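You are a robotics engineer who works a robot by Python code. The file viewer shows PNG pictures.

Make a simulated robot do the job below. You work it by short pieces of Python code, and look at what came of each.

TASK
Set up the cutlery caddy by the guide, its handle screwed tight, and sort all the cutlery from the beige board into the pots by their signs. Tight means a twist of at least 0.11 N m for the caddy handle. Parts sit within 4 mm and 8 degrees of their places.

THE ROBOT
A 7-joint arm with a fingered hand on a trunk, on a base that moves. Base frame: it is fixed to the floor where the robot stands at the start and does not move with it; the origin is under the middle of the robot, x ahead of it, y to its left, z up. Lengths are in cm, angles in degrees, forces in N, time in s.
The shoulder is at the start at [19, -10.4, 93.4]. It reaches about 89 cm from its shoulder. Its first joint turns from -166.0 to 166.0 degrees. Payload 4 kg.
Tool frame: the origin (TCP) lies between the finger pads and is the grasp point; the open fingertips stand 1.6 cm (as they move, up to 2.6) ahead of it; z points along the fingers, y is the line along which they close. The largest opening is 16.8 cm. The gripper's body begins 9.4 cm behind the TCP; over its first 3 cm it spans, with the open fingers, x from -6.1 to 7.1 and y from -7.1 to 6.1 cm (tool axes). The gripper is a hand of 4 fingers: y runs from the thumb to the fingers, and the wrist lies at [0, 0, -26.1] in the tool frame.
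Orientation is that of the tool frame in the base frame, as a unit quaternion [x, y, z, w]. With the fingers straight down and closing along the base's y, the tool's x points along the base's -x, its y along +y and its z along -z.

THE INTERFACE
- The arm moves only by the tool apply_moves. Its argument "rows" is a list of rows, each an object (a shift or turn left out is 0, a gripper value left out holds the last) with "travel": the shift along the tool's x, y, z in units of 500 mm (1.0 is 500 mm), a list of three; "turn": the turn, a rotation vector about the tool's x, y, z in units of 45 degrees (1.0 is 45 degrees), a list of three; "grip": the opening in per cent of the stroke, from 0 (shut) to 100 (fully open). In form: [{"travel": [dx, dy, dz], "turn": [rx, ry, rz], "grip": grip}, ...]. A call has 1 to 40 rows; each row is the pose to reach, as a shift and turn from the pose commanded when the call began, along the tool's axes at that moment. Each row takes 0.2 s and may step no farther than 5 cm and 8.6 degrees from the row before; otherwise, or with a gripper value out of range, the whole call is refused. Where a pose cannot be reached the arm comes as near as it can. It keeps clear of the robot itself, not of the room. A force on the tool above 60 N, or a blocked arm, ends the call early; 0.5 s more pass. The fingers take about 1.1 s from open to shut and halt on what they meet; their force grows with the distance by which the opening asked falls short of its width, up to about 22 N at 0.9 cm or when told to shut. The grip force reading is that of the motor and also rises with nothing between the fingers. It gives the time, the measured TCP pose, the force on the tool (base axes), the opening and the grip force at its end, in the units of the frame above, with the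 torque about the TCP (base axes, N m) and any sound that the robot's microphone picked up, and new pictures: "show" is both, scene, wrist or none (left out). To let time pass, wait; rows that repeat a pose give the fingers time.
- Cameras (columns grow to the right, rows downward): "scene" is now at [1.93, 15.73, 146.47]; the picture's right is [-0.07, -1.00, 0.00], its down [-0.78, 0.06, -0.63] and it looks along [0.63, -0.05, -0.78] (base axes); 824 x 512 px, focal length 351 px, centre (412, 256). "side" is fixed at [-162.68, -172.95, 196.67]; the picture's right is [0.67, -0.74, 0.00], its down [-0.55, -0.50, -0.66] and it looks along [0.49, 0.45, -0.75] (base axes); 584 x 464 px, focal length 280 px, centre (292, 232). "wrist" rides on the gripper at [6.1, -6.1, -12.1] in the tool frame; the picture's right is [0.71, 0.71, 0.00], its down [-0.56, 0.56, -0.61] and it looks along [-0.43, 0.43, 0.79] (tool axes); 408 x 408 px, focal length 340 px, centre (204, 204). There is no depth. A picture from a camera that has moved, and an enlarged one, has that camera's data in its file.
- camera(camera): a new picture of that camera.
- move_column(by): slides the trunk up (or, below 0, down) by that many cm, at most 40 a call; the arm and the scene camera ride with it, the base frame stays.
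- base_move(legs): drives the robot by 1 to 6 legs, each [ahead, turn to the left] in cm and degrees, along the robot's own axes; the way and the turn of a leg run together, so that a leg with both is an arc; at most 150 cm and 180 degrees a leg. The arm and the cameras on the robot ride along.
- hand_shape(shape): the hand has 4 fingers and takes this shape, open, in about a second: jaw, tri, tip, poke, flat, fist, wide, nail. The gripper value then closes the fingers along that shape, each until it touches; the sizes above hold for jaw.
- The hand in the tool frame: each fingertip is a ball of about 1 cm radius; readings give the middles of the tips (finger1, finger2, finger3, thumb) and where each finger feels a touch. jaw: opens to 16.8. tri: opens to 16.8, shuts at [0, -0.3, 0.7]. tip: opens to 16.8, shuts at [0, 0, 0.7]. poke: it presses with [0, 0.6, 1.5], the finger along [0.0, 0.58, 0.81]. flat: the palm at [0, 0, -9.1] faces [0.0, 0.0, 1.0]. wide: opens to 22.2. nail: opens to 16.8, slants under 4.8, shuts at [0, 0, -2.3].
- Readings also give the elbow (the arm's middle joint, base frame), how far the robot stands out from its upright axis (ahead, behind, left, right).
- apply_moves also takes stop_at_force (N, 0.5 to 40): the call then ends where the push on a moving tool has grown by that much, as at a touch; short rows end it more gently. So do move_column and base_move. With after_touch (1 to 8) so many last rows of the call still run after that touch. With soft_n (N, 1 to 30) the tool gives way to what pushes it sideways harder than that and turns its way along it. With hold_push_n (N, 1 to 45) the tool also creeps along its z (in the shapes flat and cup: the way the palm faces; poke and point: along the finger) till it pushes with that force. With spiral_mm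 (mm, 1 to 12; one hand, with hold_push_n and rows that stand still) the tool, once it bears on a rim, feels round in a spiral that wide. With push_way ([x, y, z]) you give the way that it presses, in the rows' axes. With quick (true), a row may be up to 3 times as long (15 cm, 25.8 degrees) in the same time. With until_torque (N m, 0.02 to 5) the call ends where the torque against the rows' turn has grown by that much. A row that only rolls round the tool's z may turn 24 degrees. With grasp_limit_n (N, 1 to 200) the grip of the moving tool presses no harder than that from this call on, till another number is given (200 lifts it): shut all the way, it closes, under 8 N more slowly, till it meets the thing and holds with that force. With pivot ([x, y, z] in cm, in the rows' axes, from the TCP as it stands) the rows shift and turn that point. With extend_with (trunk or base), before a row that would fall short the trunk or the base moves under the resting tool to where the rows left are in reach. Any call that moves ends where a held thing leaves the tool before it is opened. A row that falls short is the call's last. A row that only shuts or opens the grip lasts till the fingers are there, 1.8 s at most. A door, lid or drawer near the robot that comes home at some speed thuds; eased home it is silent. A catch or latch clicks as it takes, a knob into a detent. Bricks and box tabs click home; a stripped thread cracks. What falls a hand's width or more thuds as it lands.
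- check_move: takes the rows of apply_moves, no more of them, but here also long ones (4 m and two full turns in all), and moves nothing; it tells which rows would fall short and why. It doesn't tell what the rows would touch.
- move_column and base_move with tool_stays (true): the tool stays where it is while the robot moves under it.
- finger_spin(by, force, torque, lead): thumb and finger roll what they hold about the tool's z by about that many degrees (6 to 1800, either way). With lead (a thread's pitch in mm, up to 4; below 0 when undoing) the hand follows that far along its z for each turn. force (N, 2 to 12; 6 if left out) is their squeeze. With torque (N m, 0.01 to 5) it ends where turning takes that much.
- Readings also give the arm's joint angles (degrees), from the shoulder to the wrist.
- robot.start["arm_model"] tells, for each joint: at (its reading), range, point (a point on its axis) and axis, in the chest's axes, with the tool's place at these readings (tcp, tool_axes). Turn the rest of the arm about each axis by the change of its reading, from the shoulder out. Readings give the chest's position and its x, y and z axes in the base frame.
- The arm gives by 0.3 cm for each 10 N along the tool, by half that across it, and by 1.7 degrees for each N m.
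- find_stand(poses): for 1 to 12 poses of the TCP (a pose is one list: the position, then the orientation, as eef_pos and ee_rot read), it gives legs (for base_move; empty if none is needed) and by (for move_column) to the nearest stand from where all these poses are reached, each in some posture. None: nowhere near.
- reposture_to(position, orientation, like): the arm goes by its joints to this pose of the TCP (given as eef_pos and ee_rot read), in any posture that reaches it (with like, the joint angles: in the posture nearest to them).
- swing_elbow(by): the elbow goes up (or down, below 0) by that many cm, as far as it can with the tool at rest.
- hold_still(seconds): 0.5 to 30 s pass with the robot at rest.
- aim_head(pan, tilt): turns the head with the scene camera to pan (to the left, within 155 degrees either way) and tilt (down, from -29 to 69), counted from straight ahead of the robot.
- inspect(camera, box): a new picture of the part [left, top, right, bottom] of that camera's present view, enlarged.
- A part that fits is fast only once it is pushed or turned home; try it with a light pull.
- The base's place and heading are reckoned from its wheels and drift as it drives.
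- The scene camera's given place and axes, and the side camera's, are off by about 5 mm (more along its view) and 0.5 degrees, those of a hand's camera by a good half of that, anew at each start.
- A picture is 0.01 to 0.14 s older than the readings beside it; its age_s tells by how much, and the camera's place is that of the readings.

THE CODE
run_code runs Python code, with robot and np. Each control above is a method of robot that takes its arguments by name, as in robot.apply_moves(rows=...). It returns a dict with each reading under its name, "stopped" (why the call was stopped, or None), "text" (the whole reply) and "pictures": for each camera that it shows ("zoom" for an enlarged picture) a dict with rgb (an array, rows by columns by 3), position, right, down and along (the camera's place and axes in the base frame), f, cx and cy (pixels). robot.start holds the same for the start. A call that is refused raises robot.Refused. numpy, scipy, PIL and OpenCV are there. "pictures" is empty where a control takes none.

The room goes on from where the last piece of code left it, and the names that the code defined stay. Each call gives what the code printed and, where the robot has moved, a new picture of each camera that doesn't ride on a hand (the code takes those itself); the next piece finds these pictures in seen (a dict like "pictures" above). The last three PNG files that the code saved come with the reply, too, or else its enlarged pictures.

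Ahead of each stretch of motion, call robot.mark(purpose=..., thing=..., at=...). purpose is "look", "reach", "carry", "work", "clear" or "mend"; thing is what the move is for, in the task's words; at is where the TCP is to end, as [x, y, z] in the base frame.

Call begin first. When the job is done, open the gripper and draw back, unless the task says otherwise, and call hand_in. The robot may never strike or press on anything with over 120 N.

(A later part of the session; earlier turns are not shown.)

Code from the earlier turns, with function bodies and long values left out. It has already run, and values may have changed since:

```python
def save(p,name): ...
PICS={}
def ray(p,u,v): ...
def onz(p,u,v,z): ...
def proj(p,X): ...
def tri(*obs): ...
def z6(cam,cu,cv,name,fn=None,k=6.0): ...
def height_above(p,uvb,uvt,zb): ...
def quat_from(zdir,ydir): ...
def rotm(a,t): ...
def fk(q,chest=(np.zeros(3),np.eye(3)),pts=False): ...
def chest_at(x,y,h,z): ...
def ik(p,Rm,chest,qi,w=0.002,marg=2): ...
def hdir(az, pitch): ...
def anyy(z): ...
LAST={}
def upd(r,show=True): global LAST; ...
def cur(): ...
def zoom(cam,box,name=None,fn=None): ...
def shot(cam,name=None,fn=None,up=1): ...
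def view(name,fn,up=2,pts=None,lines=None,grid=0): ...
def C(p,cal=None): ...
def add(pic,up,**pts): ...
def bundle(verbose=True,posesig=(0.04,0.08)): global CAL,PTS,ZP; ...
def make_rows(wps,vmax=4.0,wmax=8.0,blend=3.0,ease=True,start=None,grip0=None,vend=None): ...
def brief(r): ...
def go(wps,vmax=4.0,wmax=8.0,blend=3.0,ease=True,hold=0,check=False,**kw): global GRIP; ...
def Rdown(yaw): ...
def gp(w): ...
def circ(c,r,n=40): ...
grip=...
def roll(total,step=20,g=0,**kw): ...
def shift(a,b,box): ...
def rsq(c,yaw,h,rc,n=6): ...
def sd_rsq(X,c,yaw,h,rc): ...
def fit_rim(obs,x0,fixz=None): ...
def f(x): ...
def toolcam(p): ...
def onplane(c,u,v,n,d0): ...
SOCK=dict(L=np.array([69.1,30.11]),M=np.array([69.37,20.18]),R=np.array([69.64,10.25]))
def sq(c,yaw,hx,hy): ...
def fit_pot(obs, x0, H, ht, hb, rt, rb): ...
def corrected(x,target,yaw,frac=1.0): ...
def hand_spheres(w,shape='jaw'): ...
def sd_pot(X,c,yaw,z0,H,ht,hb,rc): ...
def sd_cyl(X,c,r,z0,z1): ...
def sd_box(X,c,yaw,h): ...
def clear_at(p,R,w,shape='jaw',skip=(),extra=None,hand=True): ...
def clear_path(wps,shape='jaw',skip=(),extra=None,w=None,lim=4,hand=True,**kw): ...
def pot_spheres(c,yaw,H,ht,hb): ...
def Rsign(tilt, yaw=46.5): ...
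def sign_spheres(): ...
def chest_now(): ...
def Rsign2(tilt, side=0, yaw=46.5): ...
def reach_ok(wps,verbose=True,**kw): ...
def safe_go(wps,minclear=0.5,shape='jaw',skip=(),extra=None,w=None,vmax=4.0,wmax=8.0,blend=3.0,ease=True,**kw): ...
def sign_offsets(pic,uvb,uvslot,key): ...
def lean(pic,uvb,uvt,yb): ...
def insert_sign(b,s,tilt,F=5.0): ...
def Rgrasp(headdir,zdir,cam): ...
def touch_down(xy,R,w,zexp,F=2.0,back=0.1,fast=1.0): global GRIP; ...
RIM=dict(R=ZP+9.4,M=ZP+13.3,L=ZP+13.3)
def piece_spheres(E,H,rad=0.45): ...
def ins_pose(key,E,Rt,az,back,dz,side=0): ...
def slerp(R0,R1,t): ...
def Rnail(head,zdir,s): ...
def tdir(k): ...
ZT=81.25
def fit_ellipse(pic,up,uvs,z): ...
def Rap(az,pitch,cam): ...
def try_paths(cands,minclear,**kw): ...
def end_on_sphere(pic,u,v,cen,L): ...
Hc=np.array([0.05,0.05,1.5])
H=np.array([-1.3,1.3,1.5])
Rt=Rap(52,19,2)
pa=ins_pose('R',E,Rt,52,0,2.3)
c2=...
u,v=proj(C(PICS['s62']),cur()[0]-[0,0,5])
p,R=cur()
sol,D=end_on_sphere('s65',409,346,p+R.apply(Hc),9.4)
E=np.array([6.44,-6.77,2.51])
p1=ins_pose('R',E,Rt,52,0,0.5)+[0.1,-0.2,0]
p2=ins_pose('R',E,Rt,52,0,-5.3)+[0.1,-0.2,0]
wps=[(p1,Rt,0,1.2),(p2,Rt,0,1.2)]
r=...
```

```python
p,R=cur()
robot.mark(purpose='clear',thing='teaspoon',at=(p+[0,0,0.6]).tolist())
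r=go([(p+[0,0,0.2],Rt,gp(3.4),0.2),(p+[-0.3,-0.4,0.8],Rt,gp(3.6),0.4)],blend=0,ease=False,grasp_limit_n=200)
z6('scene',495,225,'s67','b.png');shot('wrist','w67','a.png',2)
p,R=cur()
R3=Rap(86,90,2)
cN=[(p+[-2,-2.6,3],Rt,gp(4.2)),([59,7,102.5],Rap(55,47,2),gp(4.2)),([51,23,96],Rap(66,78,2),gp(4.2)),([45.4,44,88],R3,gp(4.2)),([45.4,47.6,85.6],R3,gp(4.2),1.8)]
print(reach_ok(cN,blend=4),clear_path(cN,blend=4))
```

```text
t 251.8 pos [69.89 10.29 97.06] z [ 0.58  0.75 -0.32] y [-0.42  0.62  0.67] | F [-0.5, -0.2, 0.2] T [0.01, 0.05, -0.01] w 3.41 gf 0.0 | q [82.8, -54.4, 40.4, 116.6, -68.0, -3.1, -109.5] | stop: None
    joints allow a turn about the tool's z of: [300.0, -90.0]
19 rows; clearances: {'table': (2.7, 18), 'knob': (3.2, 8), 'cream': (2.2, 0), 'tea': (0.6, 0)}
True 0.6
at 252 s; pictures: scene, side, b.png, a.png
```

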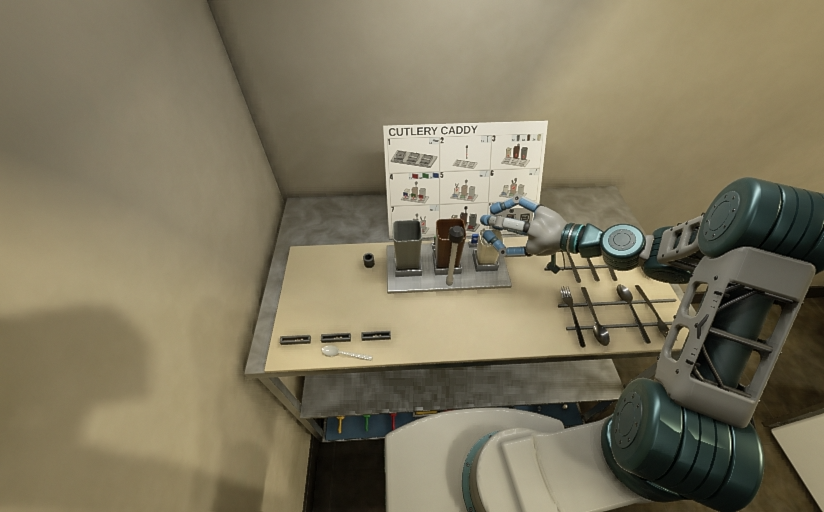

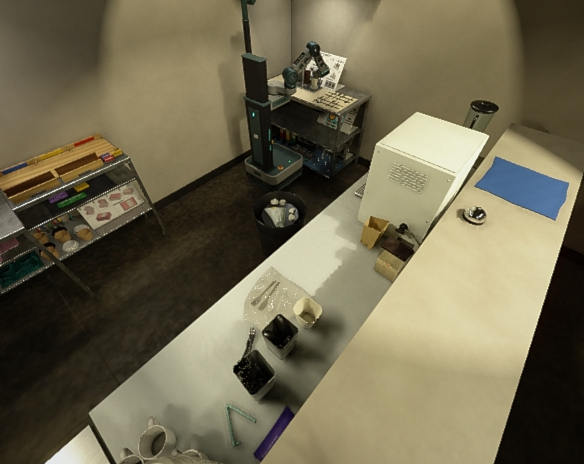

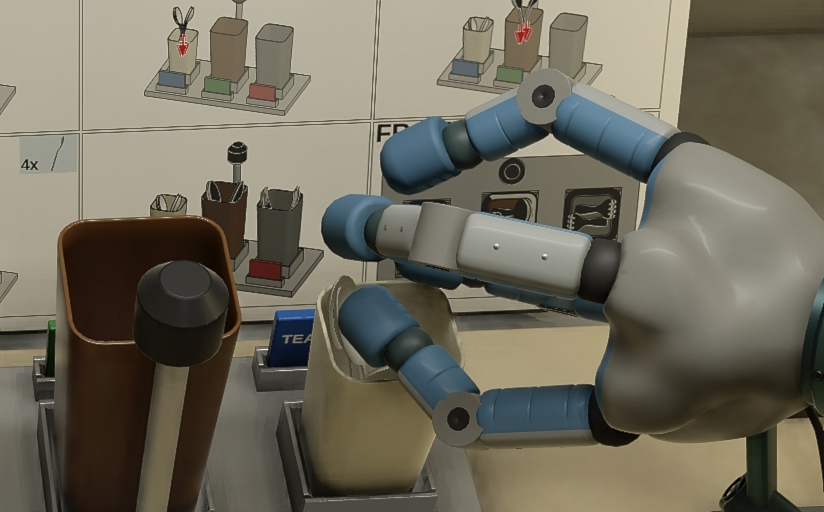

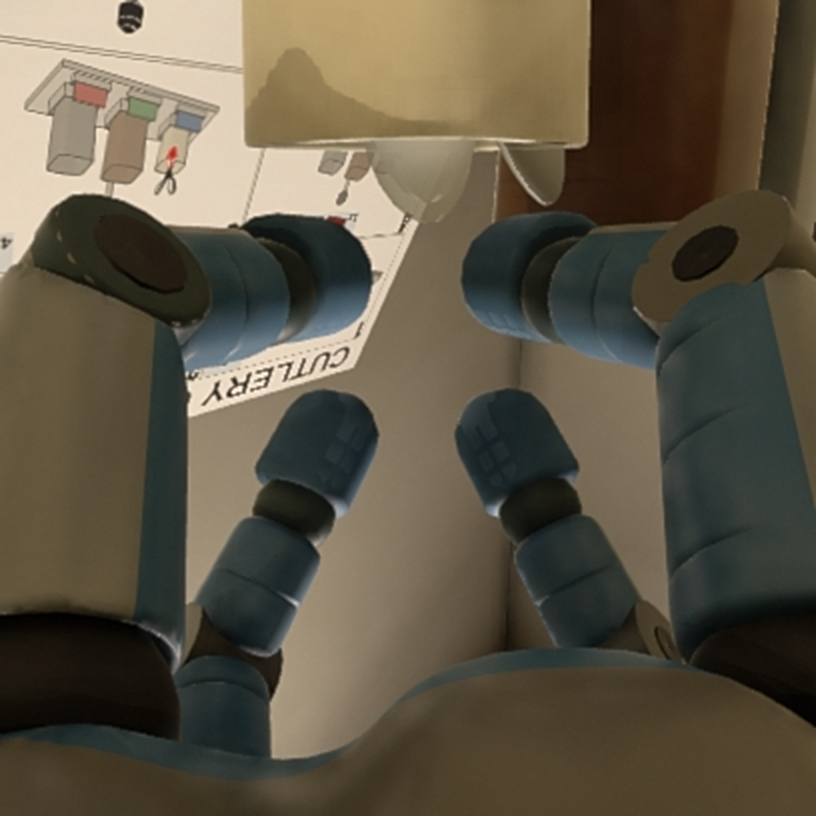

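```python
robot.mark(purpose='reach',thing='teaspoon',at=[45.4,47.6,83.3])
r=go(cN,blend=4)
shot('wrist','w68','a.png',2)
zoom('wrist',[100,40,330,270],'w68z');view('w68z','b.png',2)
z6('scene',470,245,'s68','c.png')
```

```text
t 256.2 pos [45.29 47.6  85.37] z [-0. -0. -1.] y [-0.65  0.76 -0.  ] | F [-0.2, -0.1, 0.0] T [0.0, -0.03, 0.03] w 4.05 gf 0.0 | q [20.9, -93.6, 30.3, 105.1, -0.1, 44.7, -55.6] | stop: None
    joints allow a turn about the tool's z of: [230.0, -110.0]
at 256 s; pictures: scene, side, a.png, b.png, c.png
```

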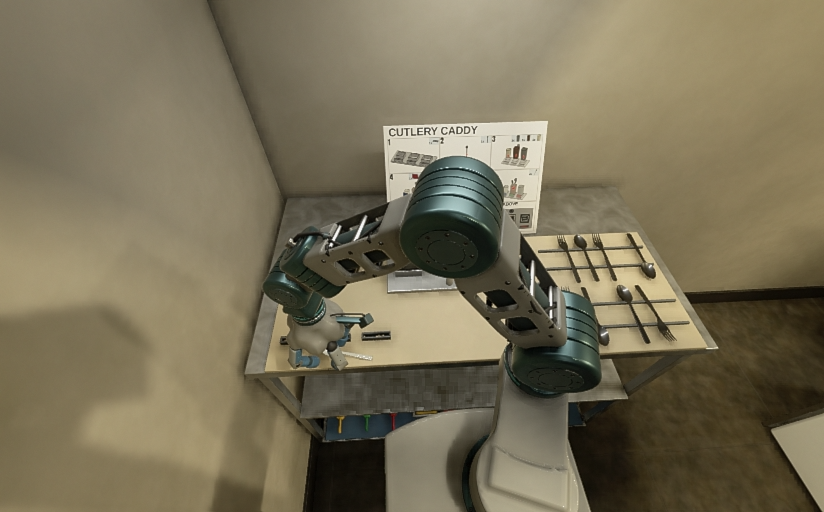

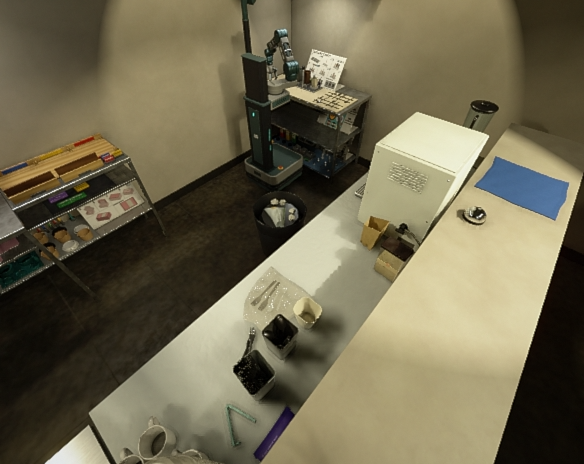

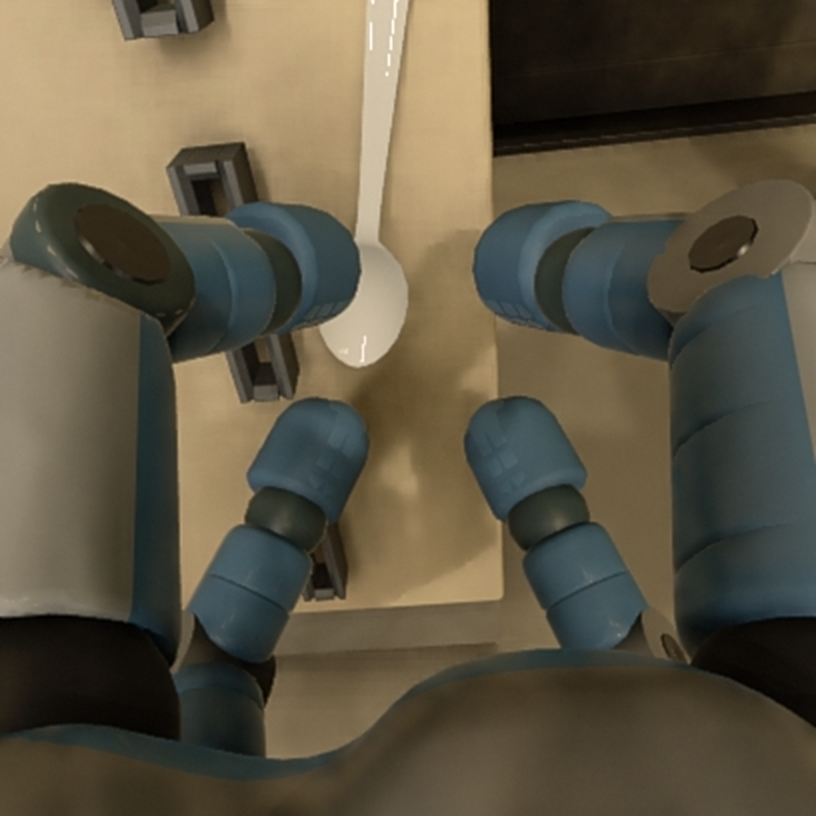

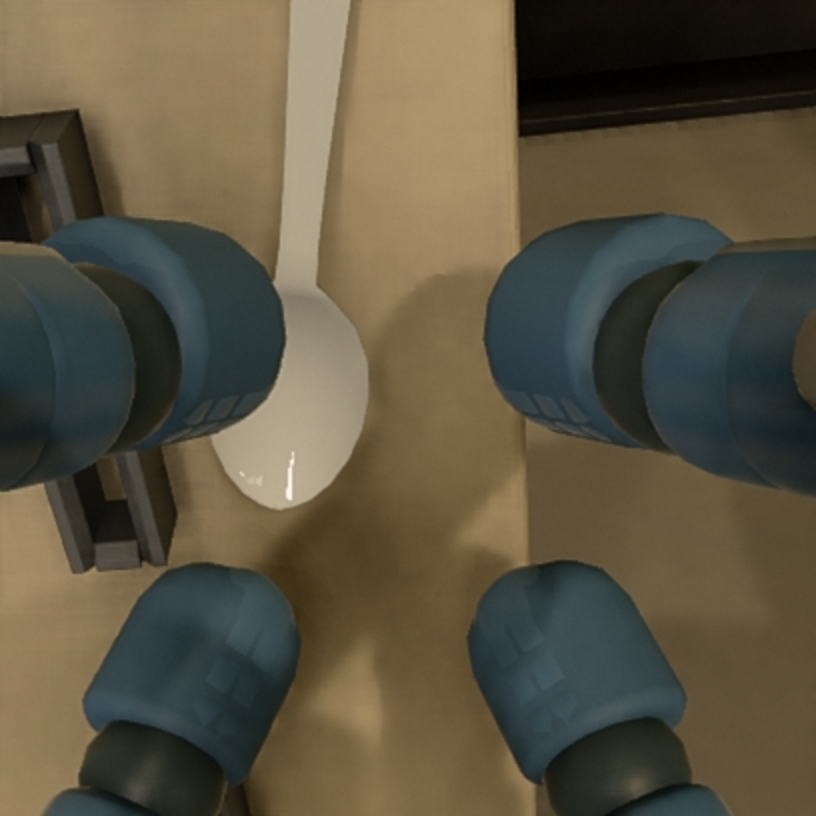

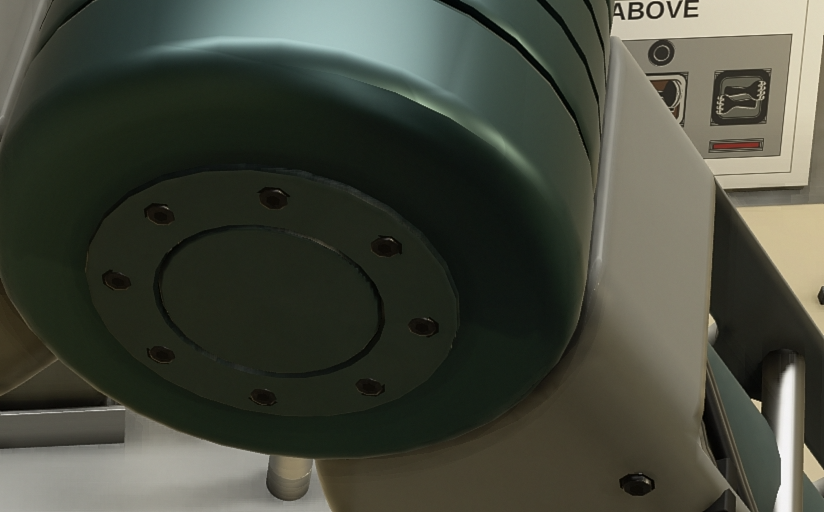

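```python
c=C(PICS['w68z'])
bc=fit_ellipse('w68z',2,[(318,286),(352,322),(369,385),(354,450),(318,496),(283,509),(246,497),(218,456),(213,435),(276,290)],81.8)
print('holder',onz(c,78/2,111/2,82.55),onz(c,166/2,563/2,82.55),onz(c,177/2,515/2,ZT))
print('edge',onz(c,516/2,10/2,ZT),onz(c,530/2,540/2,ZT))
print('neck',onz(c,297/2,284/2,81.78),onz(c,320/2,2/2,81.6))
p,R=cur();print([ (p+R.apply(t)).round(2) for t in LAST['fingertips']])
```

```text
ellipse 46.85 47.69 axes 2.27 3.77 long axis at 255.6
holder [48.83 43.12 82.55] [48.97 49.89 82.55] [48.97 49.89 81.25]
edge [43.48 42.68 81.25] [43.24 50.82 81.25]
neck [46.53 45.84 81.78] [45.87 42.34 81.6 ]
[array([42.98, 45.62, 84.66]), array([43.27, 49.9 , 84.69]), array([47.53, 49.51, 84.64]), array([47.25, 45.34, 84.69])]
at 256 s; pictures: none, as the robot has not moved
```

```python
robot.mark(purpose='reach',thing='teaspoon',at=[45.15,47.75,83.25])
r=touch_down([45.15,47.75],R3,4.7,83.05,F=1.5,back=0.2)
p,R=cur()
if p[2]<83.45:
    robot.mark(purpose='work',thing='teaspoon',at=[43.7,47.8,83.25])
    r=go([([43.7,47.8,p[2]],R3,gp(4.7),0.4)],blend=0,ease=False,stop_at_force=4)
zoom('wrist',[100,40,330,270],'w69z');view('w69z','b.png',2)
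```

```text
t 259.0 pos [45.24 47.86 83.2 ] z [-0. -0. -1.] y [-0.65  0.76  0.  ] | F [0.1, 0.9, -0.3] T [0.02, 0.01, -0.02] w 4.6 gf 0.1 | q [20.4, -93.3, 33.4, 105.4, -0.1, 41.2, -55.4] | stop: None
    joints allow a turn about the tool's z of: [230.0, -110.0]
    a touch in row 8; it went on from row 10
t 260.2 pos [43.7  47.71 83.22] z [ 0. -0. -1.] y [-0.66  0.75 -0.  ] | F [-0.1, 0.2, 0.3] T [0.0, 0.02, 0.05] w 4.6 gf 0.1 | q [20.1, -95.4, 32.5, 107.1, 0.3, 40.4, -53.5] | stop: None
    joints allow a turn about the tool's z of: [220.0, -110.0]
at 260 s; pictures: scene, side, b.png
```

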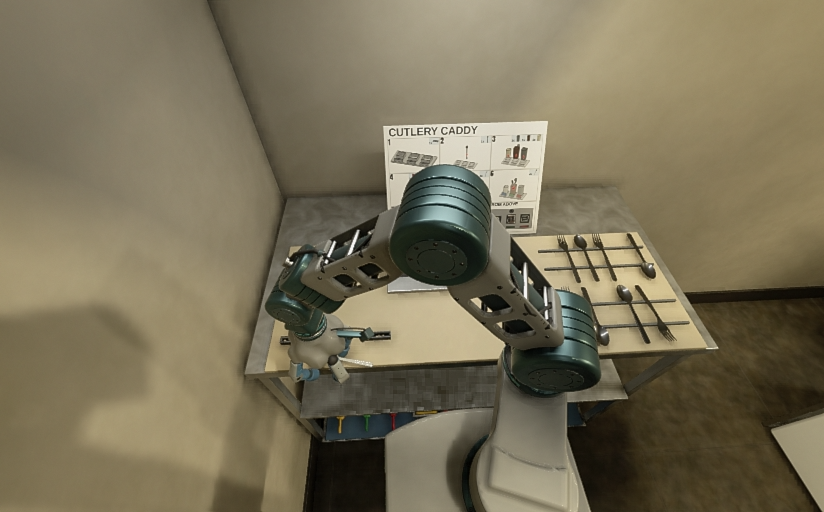

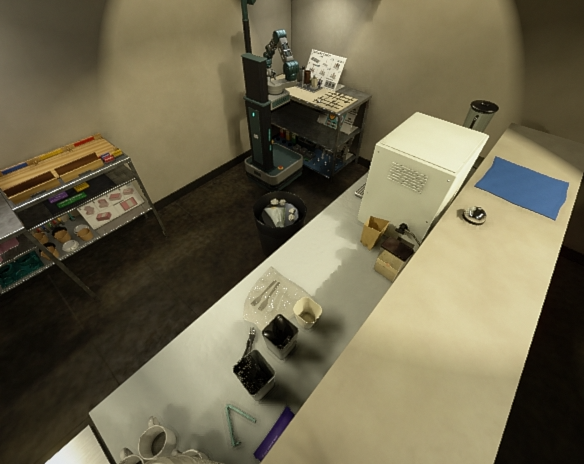

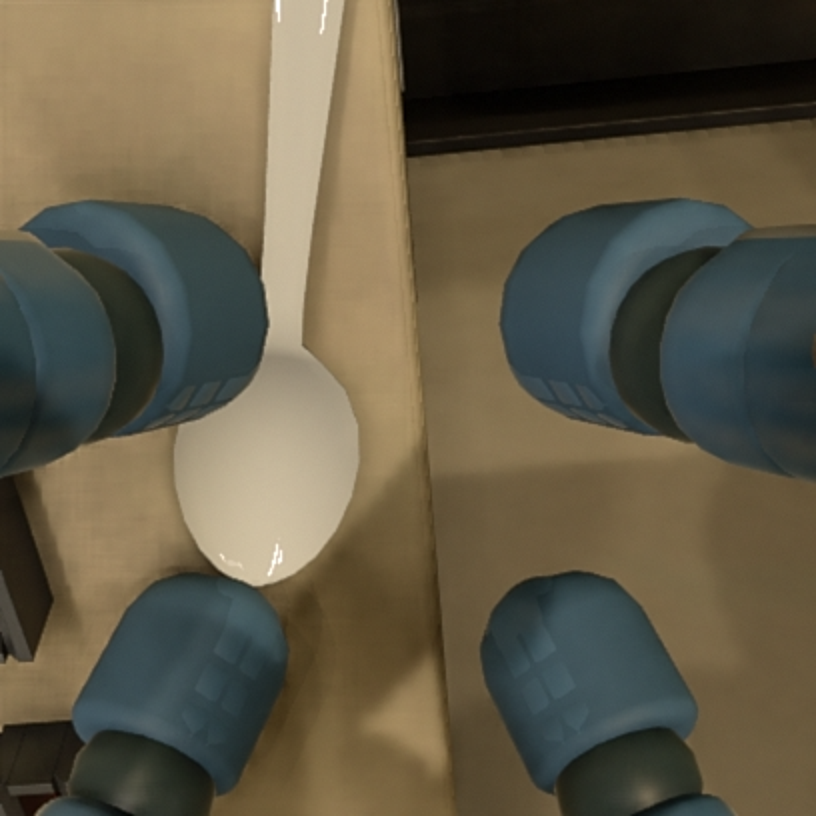

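```python
c=C(PICS['w69z'])
bc=fit_ellipse('w69z',2,[(303,346),(345,390),(359,450),(340,525),(300,572),(260,586),(218,573),(185,522),(173,462),(178,428)],81.8)
a=onz(c,283/2,346/2,81.78);b=onz(c,309/2,2/2,81.6);print(a,b,np.degrees(np.arctan2(*(bc-b[:2])[::-1])))
print('edge',onz(c,400/2,10/2,ZT),onz(c,440/2,620/2,ZT))
```

```text
ellipse 45.19 47.51 axes 2.38 3.84 long axis at 257.1
[44.76 45.76 81.78] [44.09 41.97 81.6 ] 78.7747144242432
edge [43.15 42.18 81.25] [42.97 50.65 81.25]
at 260 s; pictures: none, as the robot has not moved
```

```python
Rg=Rap(79,90,2)
robot.mark(purpose='reach',thing='teaspoon',at=[bc[0],bc[1],83.3])
r=go([([44.6,47.55,83.36],Rap(83,90,2),gp(4.6),0.5),([bc[0],bc[1],83.33],Rg,gp(3.9),0.4)],blend=0,ease=False)
r=grip(0,n=3,grasp_limit_n=2.5)
zoom('wrist',[110,70,310,270],'w70');view('w70','a.png',2)
```

```text
t 261.7 pos [45.27 47.39 83.29] z [ 0. -0. -1.] y [-0.56  0.83 -0.  ] | F [-0.2, 0.2, -0.2] T [-0.03, 0.02, -0.01] w 3.93 gf 0.1 | q [20.5, -93.6, 32.7, 106.3, 0.2, 41.0, -48.7] | stop: None
    joints allow a turn about the tool's z of: [220.0, -120.0]
t 263.5 pos [45.15 47.52 83.57] z [ 0. -0. -1.] y [-0.56  0.83 -0.  ] | F [0.1, -0.1, 3.2] T [0.04, -0.03, 0.01] w 0.83 gf 2.8 | q [20.5, -93.6, 32.5, 106.3, 0.3, 41.1, -48.8] | stop: None
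    mean force: [0.0, 0.11, 1.37]
    touch: [[1.28, -0.59, 1.63], [-0.27, 1.31, 1.62], [-1.49, 0.28, 1.75], [0.07, -1.68, 1.68]]
    joints allow a turn about the tool's z of: [220.0, -120.0]
[[1.43, 0.0, 0.65], [-0.09, 1.18, 0.7], [-1.34, -0.01, 0.65], [0.07, -1.53, 0.66]]
at 264 s; pictures: scene, side, a.png
```

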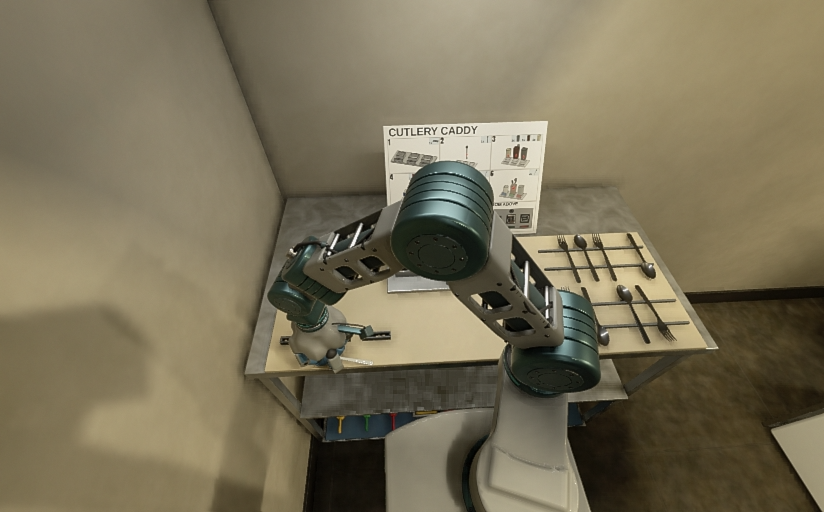

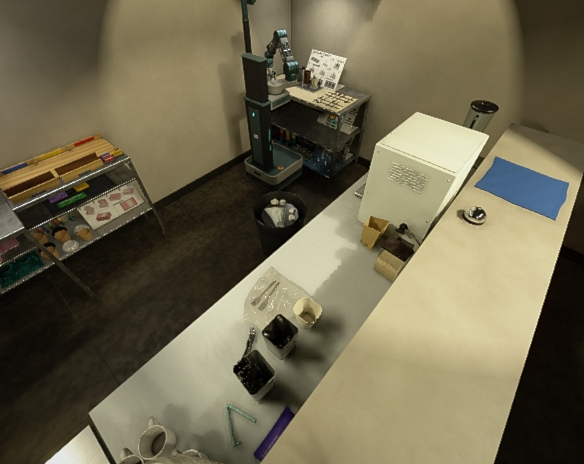

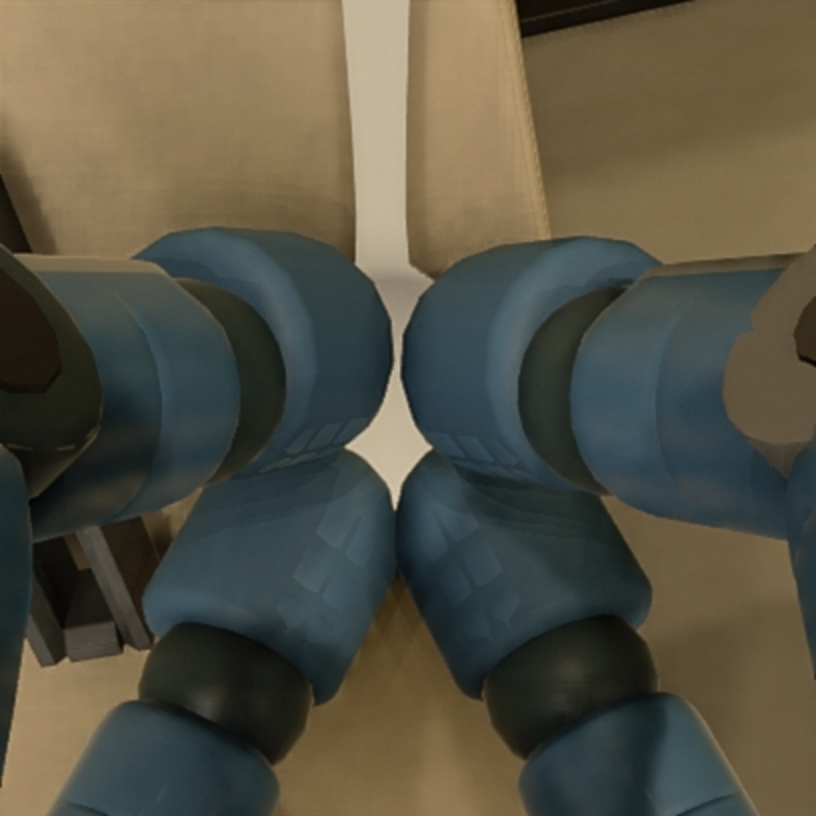

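```python
p,R=cur()
robot.mark(purpose='carry',thing='teaspoon',at=[69.9,10.7,96.5])
r=go([(p+[0.1,0,0.8],Rg,0,0.5),(p+[0.9,0,1.9],Rg,0,0.8)],blend=1,grasp_limit_n=3.2)
print(r['fingertips'])
shot('wrist','w71','a.png',2)
u,v=proj(C(PICS['s62']),cur()[0]);z6('scene',u+18,v+2,'s71','b.png')
```

```text
t 265.0 pos [45.96 47.5  85.13] z [-0.01 -0.   -1.  ] y [-0.55  0.83  0.  ] | F [0.2, -0.8, 0.0] T [0.0, 0.01, 0.0] w 0.84 gf 2.9 | q [20.5, -91.8, 30.5, 105.2, -0.4, 44.4, -49.5] | stop: None
    touch: [[1.44, -0.55, 1.52], [-0.34, 1.22, 1.51], [-1.48, 0.28, 1.63], [0.0, -1.57, 1.69]]
    joints allow a turn about the tool's z of: [220.0, -120.0]
[[1.43, 0.0, 0.65], [-0.08, 1.28, 0.73], [-1.34, -0.01, 0.65], [0.07, -1.53, 0.66]]
at 265 s; pictures: scene, side, a.png, b.png
```

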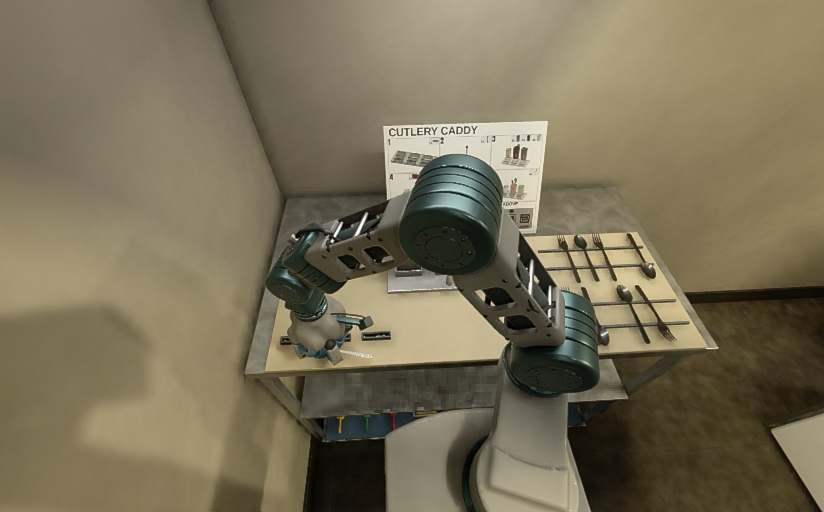

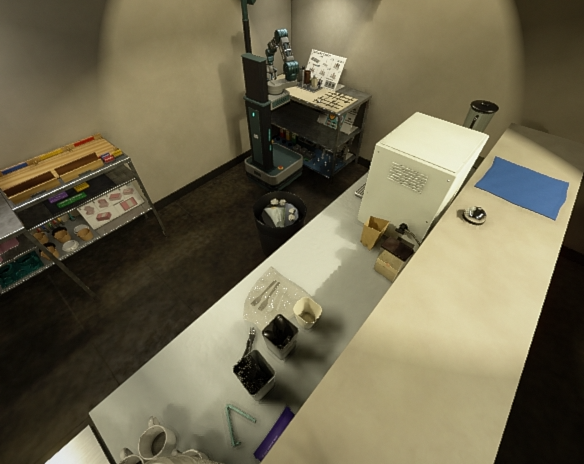

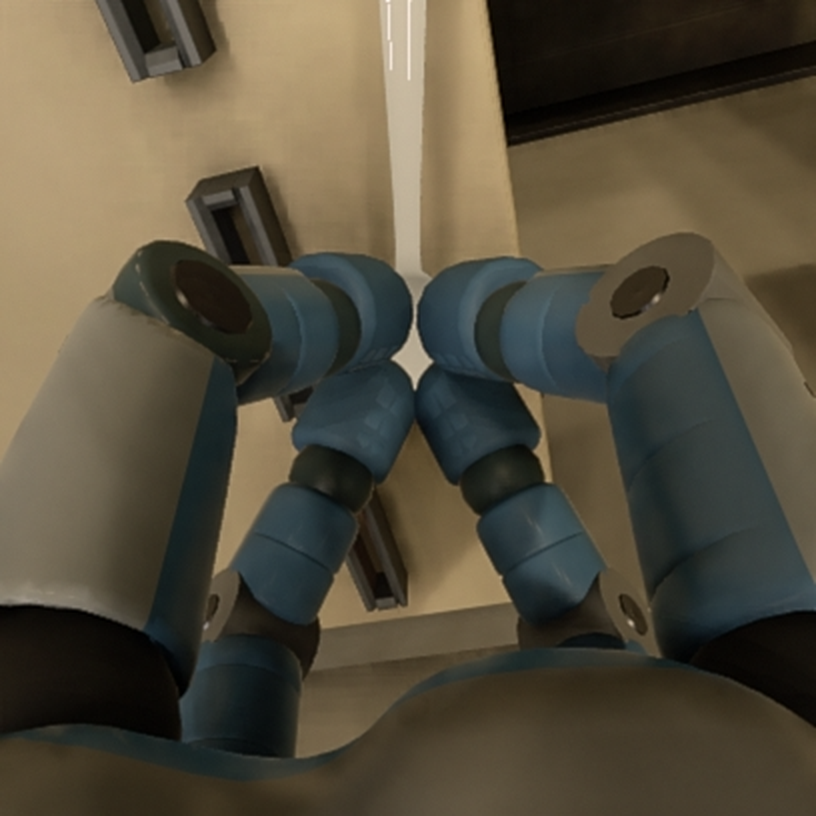

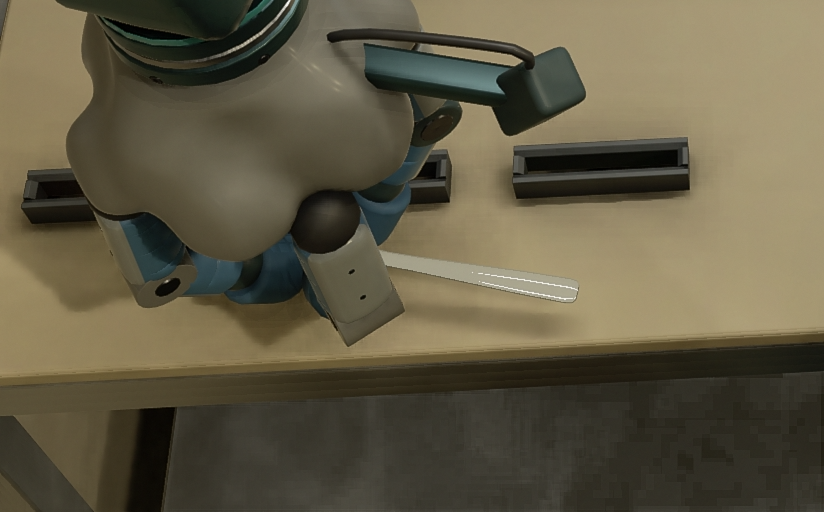

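```python
p,R=cur()
sol,D=end_on_sphere('s71',579,291,p+R.apply([0,0,1.6]),9.4);print([R.inv().apply(s-p) for s in sol])
E=np.array([6.5,-6.7,2.2]);ex=piece_spheres(E,H)
Rt=Rap(52,19,2)
pa=ins_pose('R',E,Rt,52,0,2.5)+[0,-0.3,0];print(pa)
c2=[([50.5,42,89],Rap(74,90,2),0,2.5),([52.5,23,96],Rap(60,74,2),0),([59,7,102.5],Rap(52,45,2),0),(pa+[-1.5,-1.5,0.8],Rap(52,24,2),0),(pa,Rt,0,1.5)]
robot.mark(purpose='carry',thing='teaspoon',at=pa.tolist())
r=safe_go(c2,minclear=0.4,extra=ex,w=1.2,vmax=3.5,wmax=6,blend=5)
shot('wrist','w72','a.png',2)
z6('scene',495,215,'s72');view('s72','b.png',2,pts=[cur()[0]+cur()[1].apply(E),[*SOCK['R'],RIM['R']]])
```

```text
[array([ 5.92, -7.26,  2.41]), array([ 5.52, -7.4 ,  3.38])]
[ 70.12  10.79 103.93]
21 rows; clearances: {'table': (1.4, 0), 'knob': (2.9, 10), 'cream': (2.4, 20), 'tea': (0.8, 20)}
t 269.7 pos [ 70.38  10.79 103.7 ] z [ 0.58  0.75 -0.32] y [-0.42  0.62  0.67] | F [-0.7, 0.5, 0.1] T [0.0, -0.02, 0.0] w 0.82 gf 3.2 | q [82.7, -55.5, 29.3, 115.1, -67.3, 0.7, -97.5] | stop: None
    touch: [[1.38, -0.42, 1.5], [-0.27, 1.28, 1.53], [-1.4, 0.44, 1.41], [0.14, -1.5, 1.72]]
    joints allow a turn about the tool's z of: [280.0, -90.0]
at 270 s; pictures: scene, side, a.png, b.png
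```

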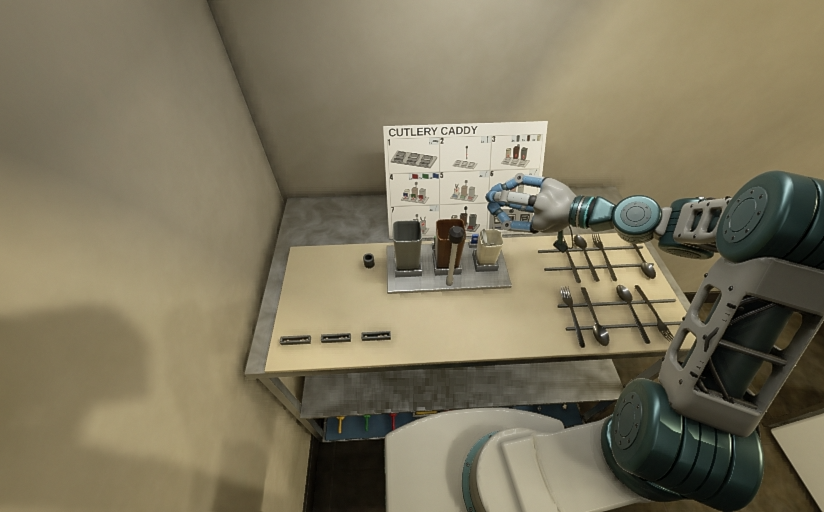

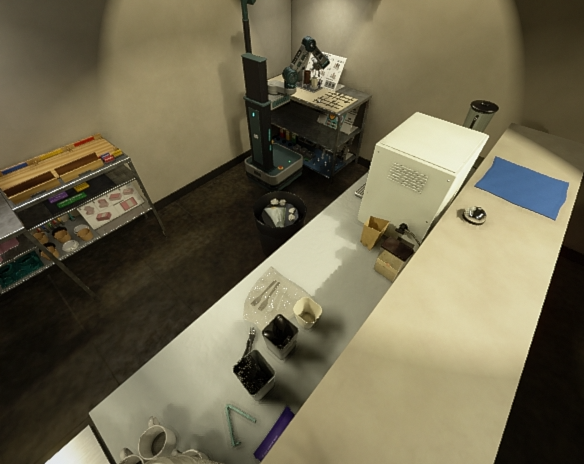

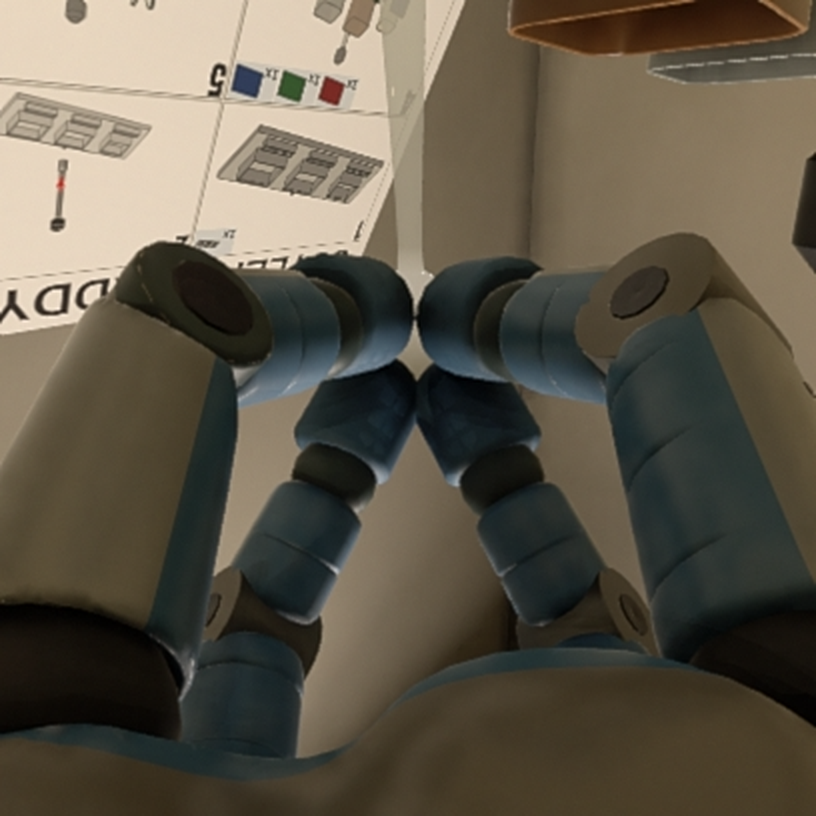

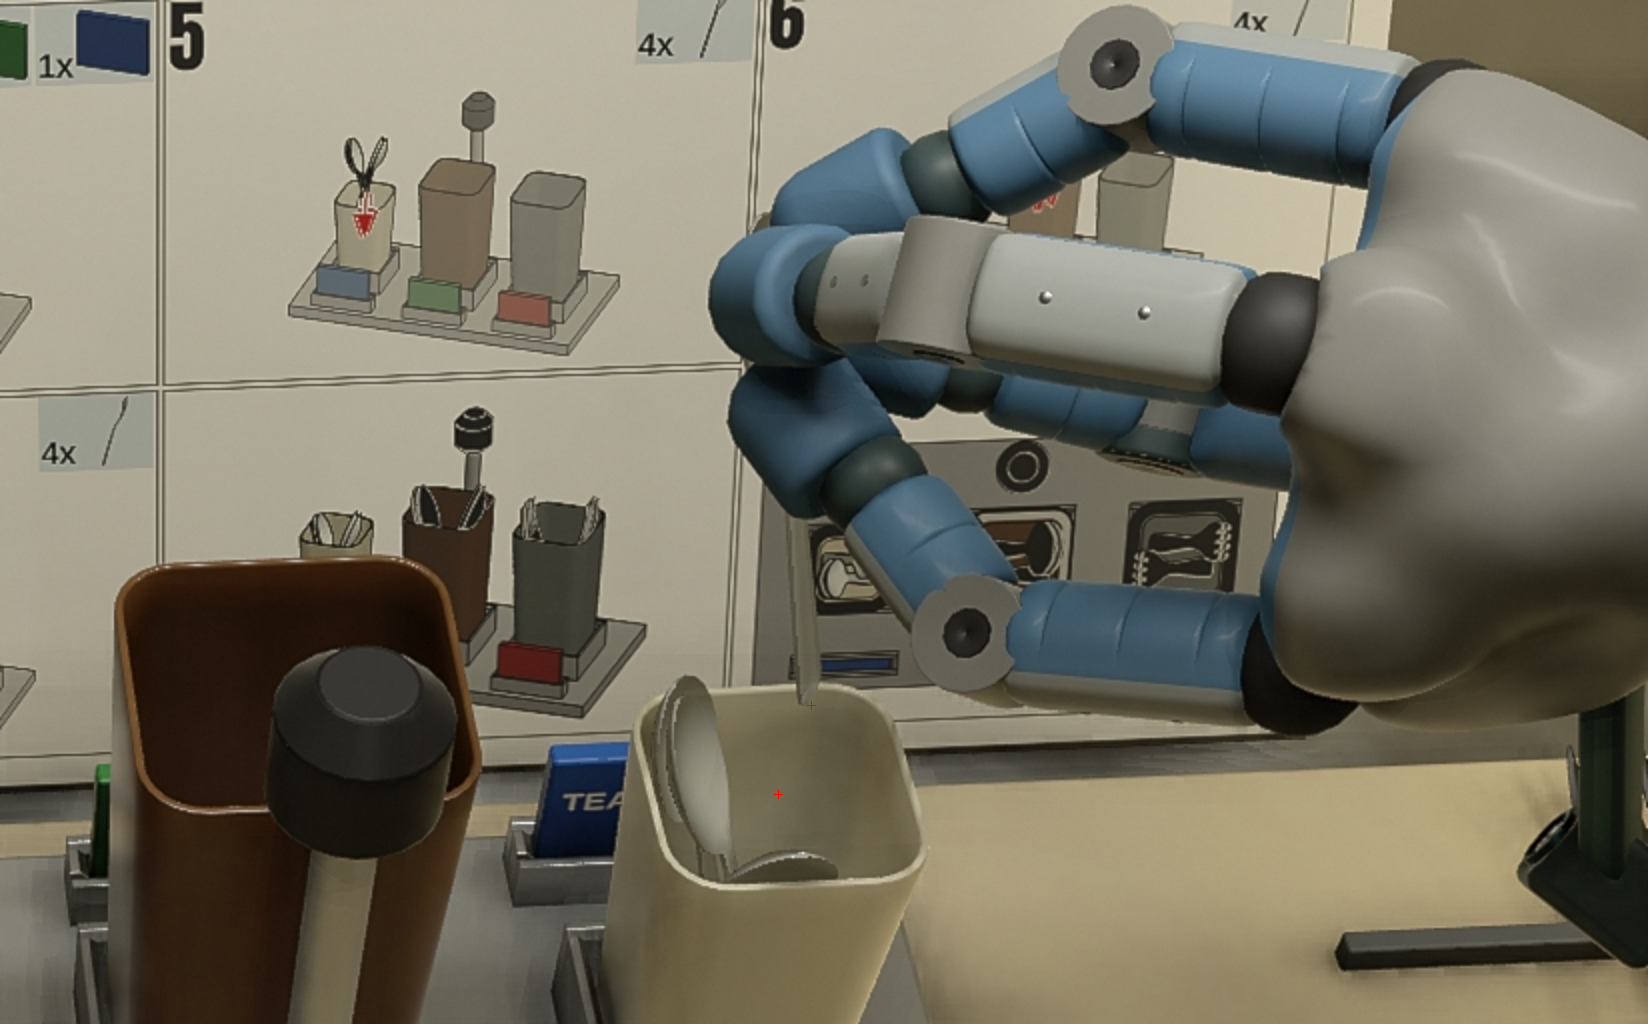

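```python
p,R=cur()
p2=np.array([70.15,10.65,96.25])
robot.mark(purpose='carry',thing='teaspoon',at=p2.tolist())
r=go([([70.2,10.65,101.5],Rt,0,1.2),(p2,Rt,0,1.2)],blend=1,stop_at_force=2.0)
shot('wrist','w73','a.png',2)
if r['stopped'] is None and cur()[0][2]<96.8:
    p,R=cur()
    robot.mark(purpose='clear',thing='teaspoon',at=(p+[-0.3,-0.4,0.8]).tolist())
    r=go([(p+[0,0,0.2],Rt,gp(3.4),0.2),(p+[-0.3,-0.4,0.8],Rt,gp(3.6),0.4)],blend=0,ease=False,grasp_limit_n=200)
shot('wrist','w74','b.png',2);z6('scene',495,225,'s74','c.png')
```

```text
t 273.1 pos [70.15 10.58 96.46] z [ 0.58  0.75 -0.32] y [-0.42  0.61  0.67] | F [0.5, 0.2, -0.4] T [0.0, 0.02, 0.01] w 0.82 gf 2.9 | q [83.2, -55.6, 42.1, 115.4, -67.8, -4.1, -109.6] | stop: None
    touch: [[1.47, -0.48, 1.44], [-0.32, 1.26, 1.47], [-1.36, 0.38, 1.5], [0.09, -1.49, 1.73]]
    joints allow a turn about the tool's z of: [300.0, -90.0]
t 274.2 pos [69.88 10.3  97.18] z [ 0.58  0.75 -0.33] y [-0.41  0.62  0.67] | F [-0.6, 0.4, -0.3] T [0.02, -0.01, -0.02] w 3.52 gf 0.1 | q [83.5, -55.5, 39.8, 116.1, -67.2, -2.7, -108.2] | stop: None
    joints allow a turn about the tool's z of: [300.0, -90.0]
at 274 s; pictures: scene, side, a.png, b.png, c.png
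```

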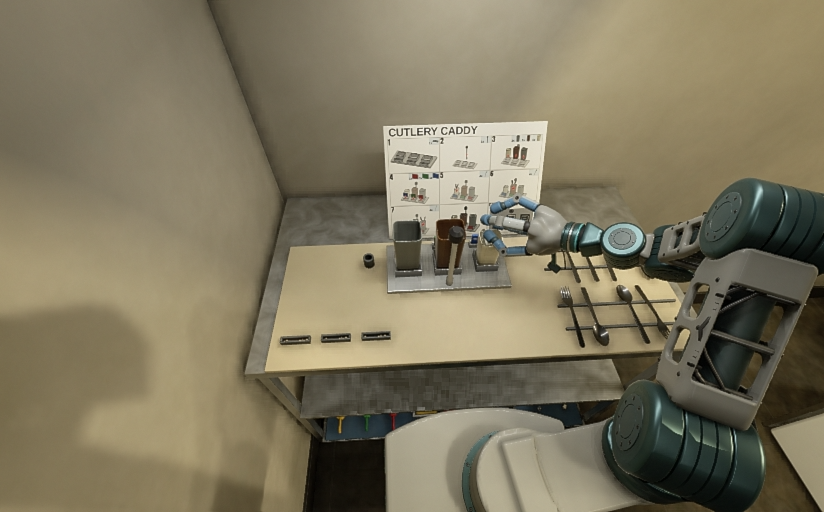

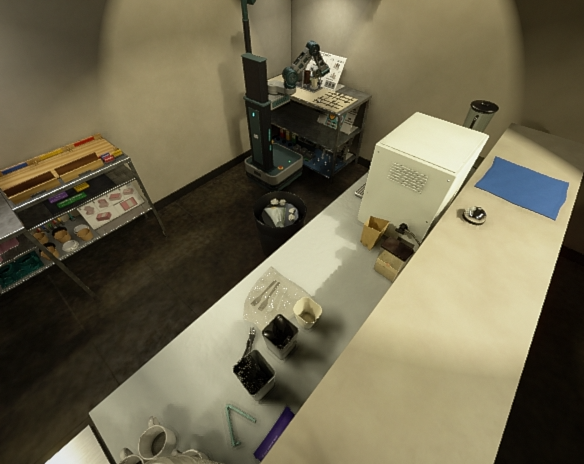

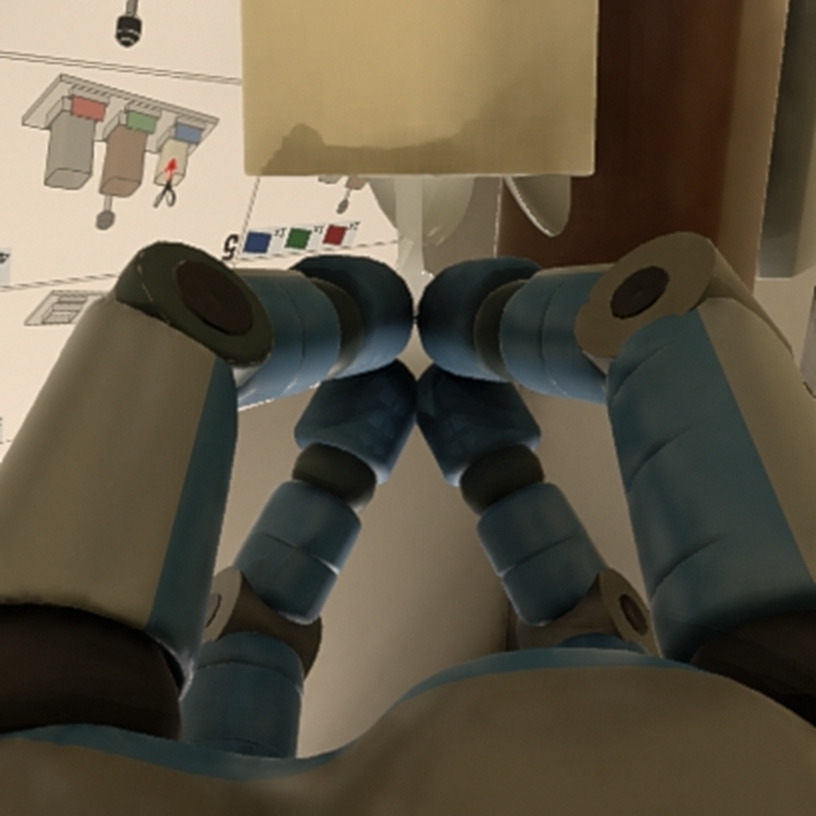

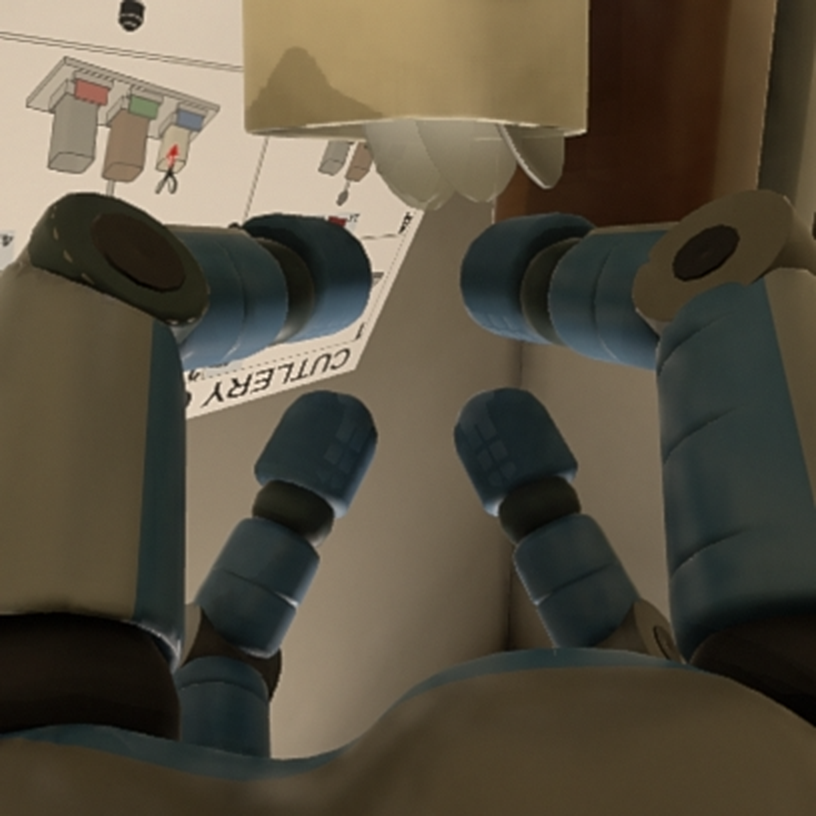

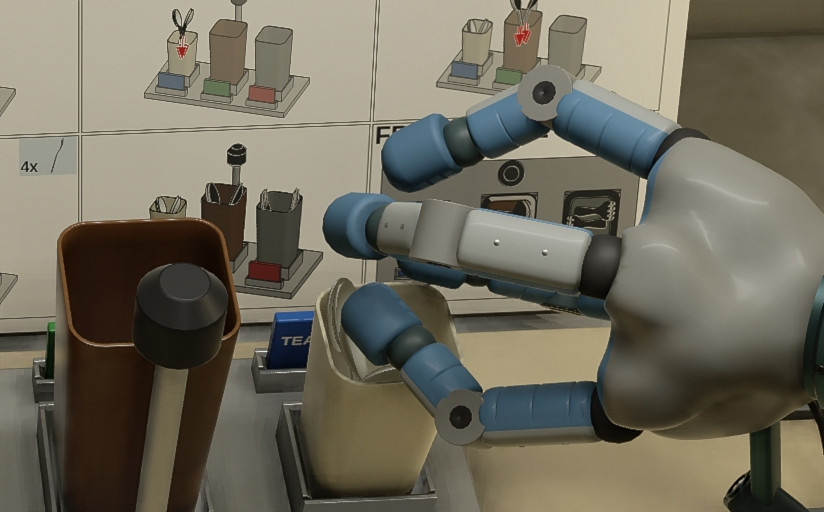

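```python
z6('scene',615,315,'s75n');view('s75n','a.png',2)
view('s3far','b.png',2)
view('s39r','c.png',2)
for k in('s3far','s3near','s3r','s1C','s39r','s62'): print(k,PICS[k]['position'],PICS[k]['f'])
```

```text
s3far [ 14.89  30.71 153.4 ] 2102.7
s3near [ 14.89  30.71 153.4 ] 2102.7
s3r [ 14.89  30.71 153.4 ] 2102.7
s1C [ 14.89  30.7  153.48] 2102.7
s39r [ 14.92  30.7  153.42] 2805.8
s62 [ 14.92  30.69 153.58] 350.7
at 274 s; pictures: a.png, b.png, c.png
```

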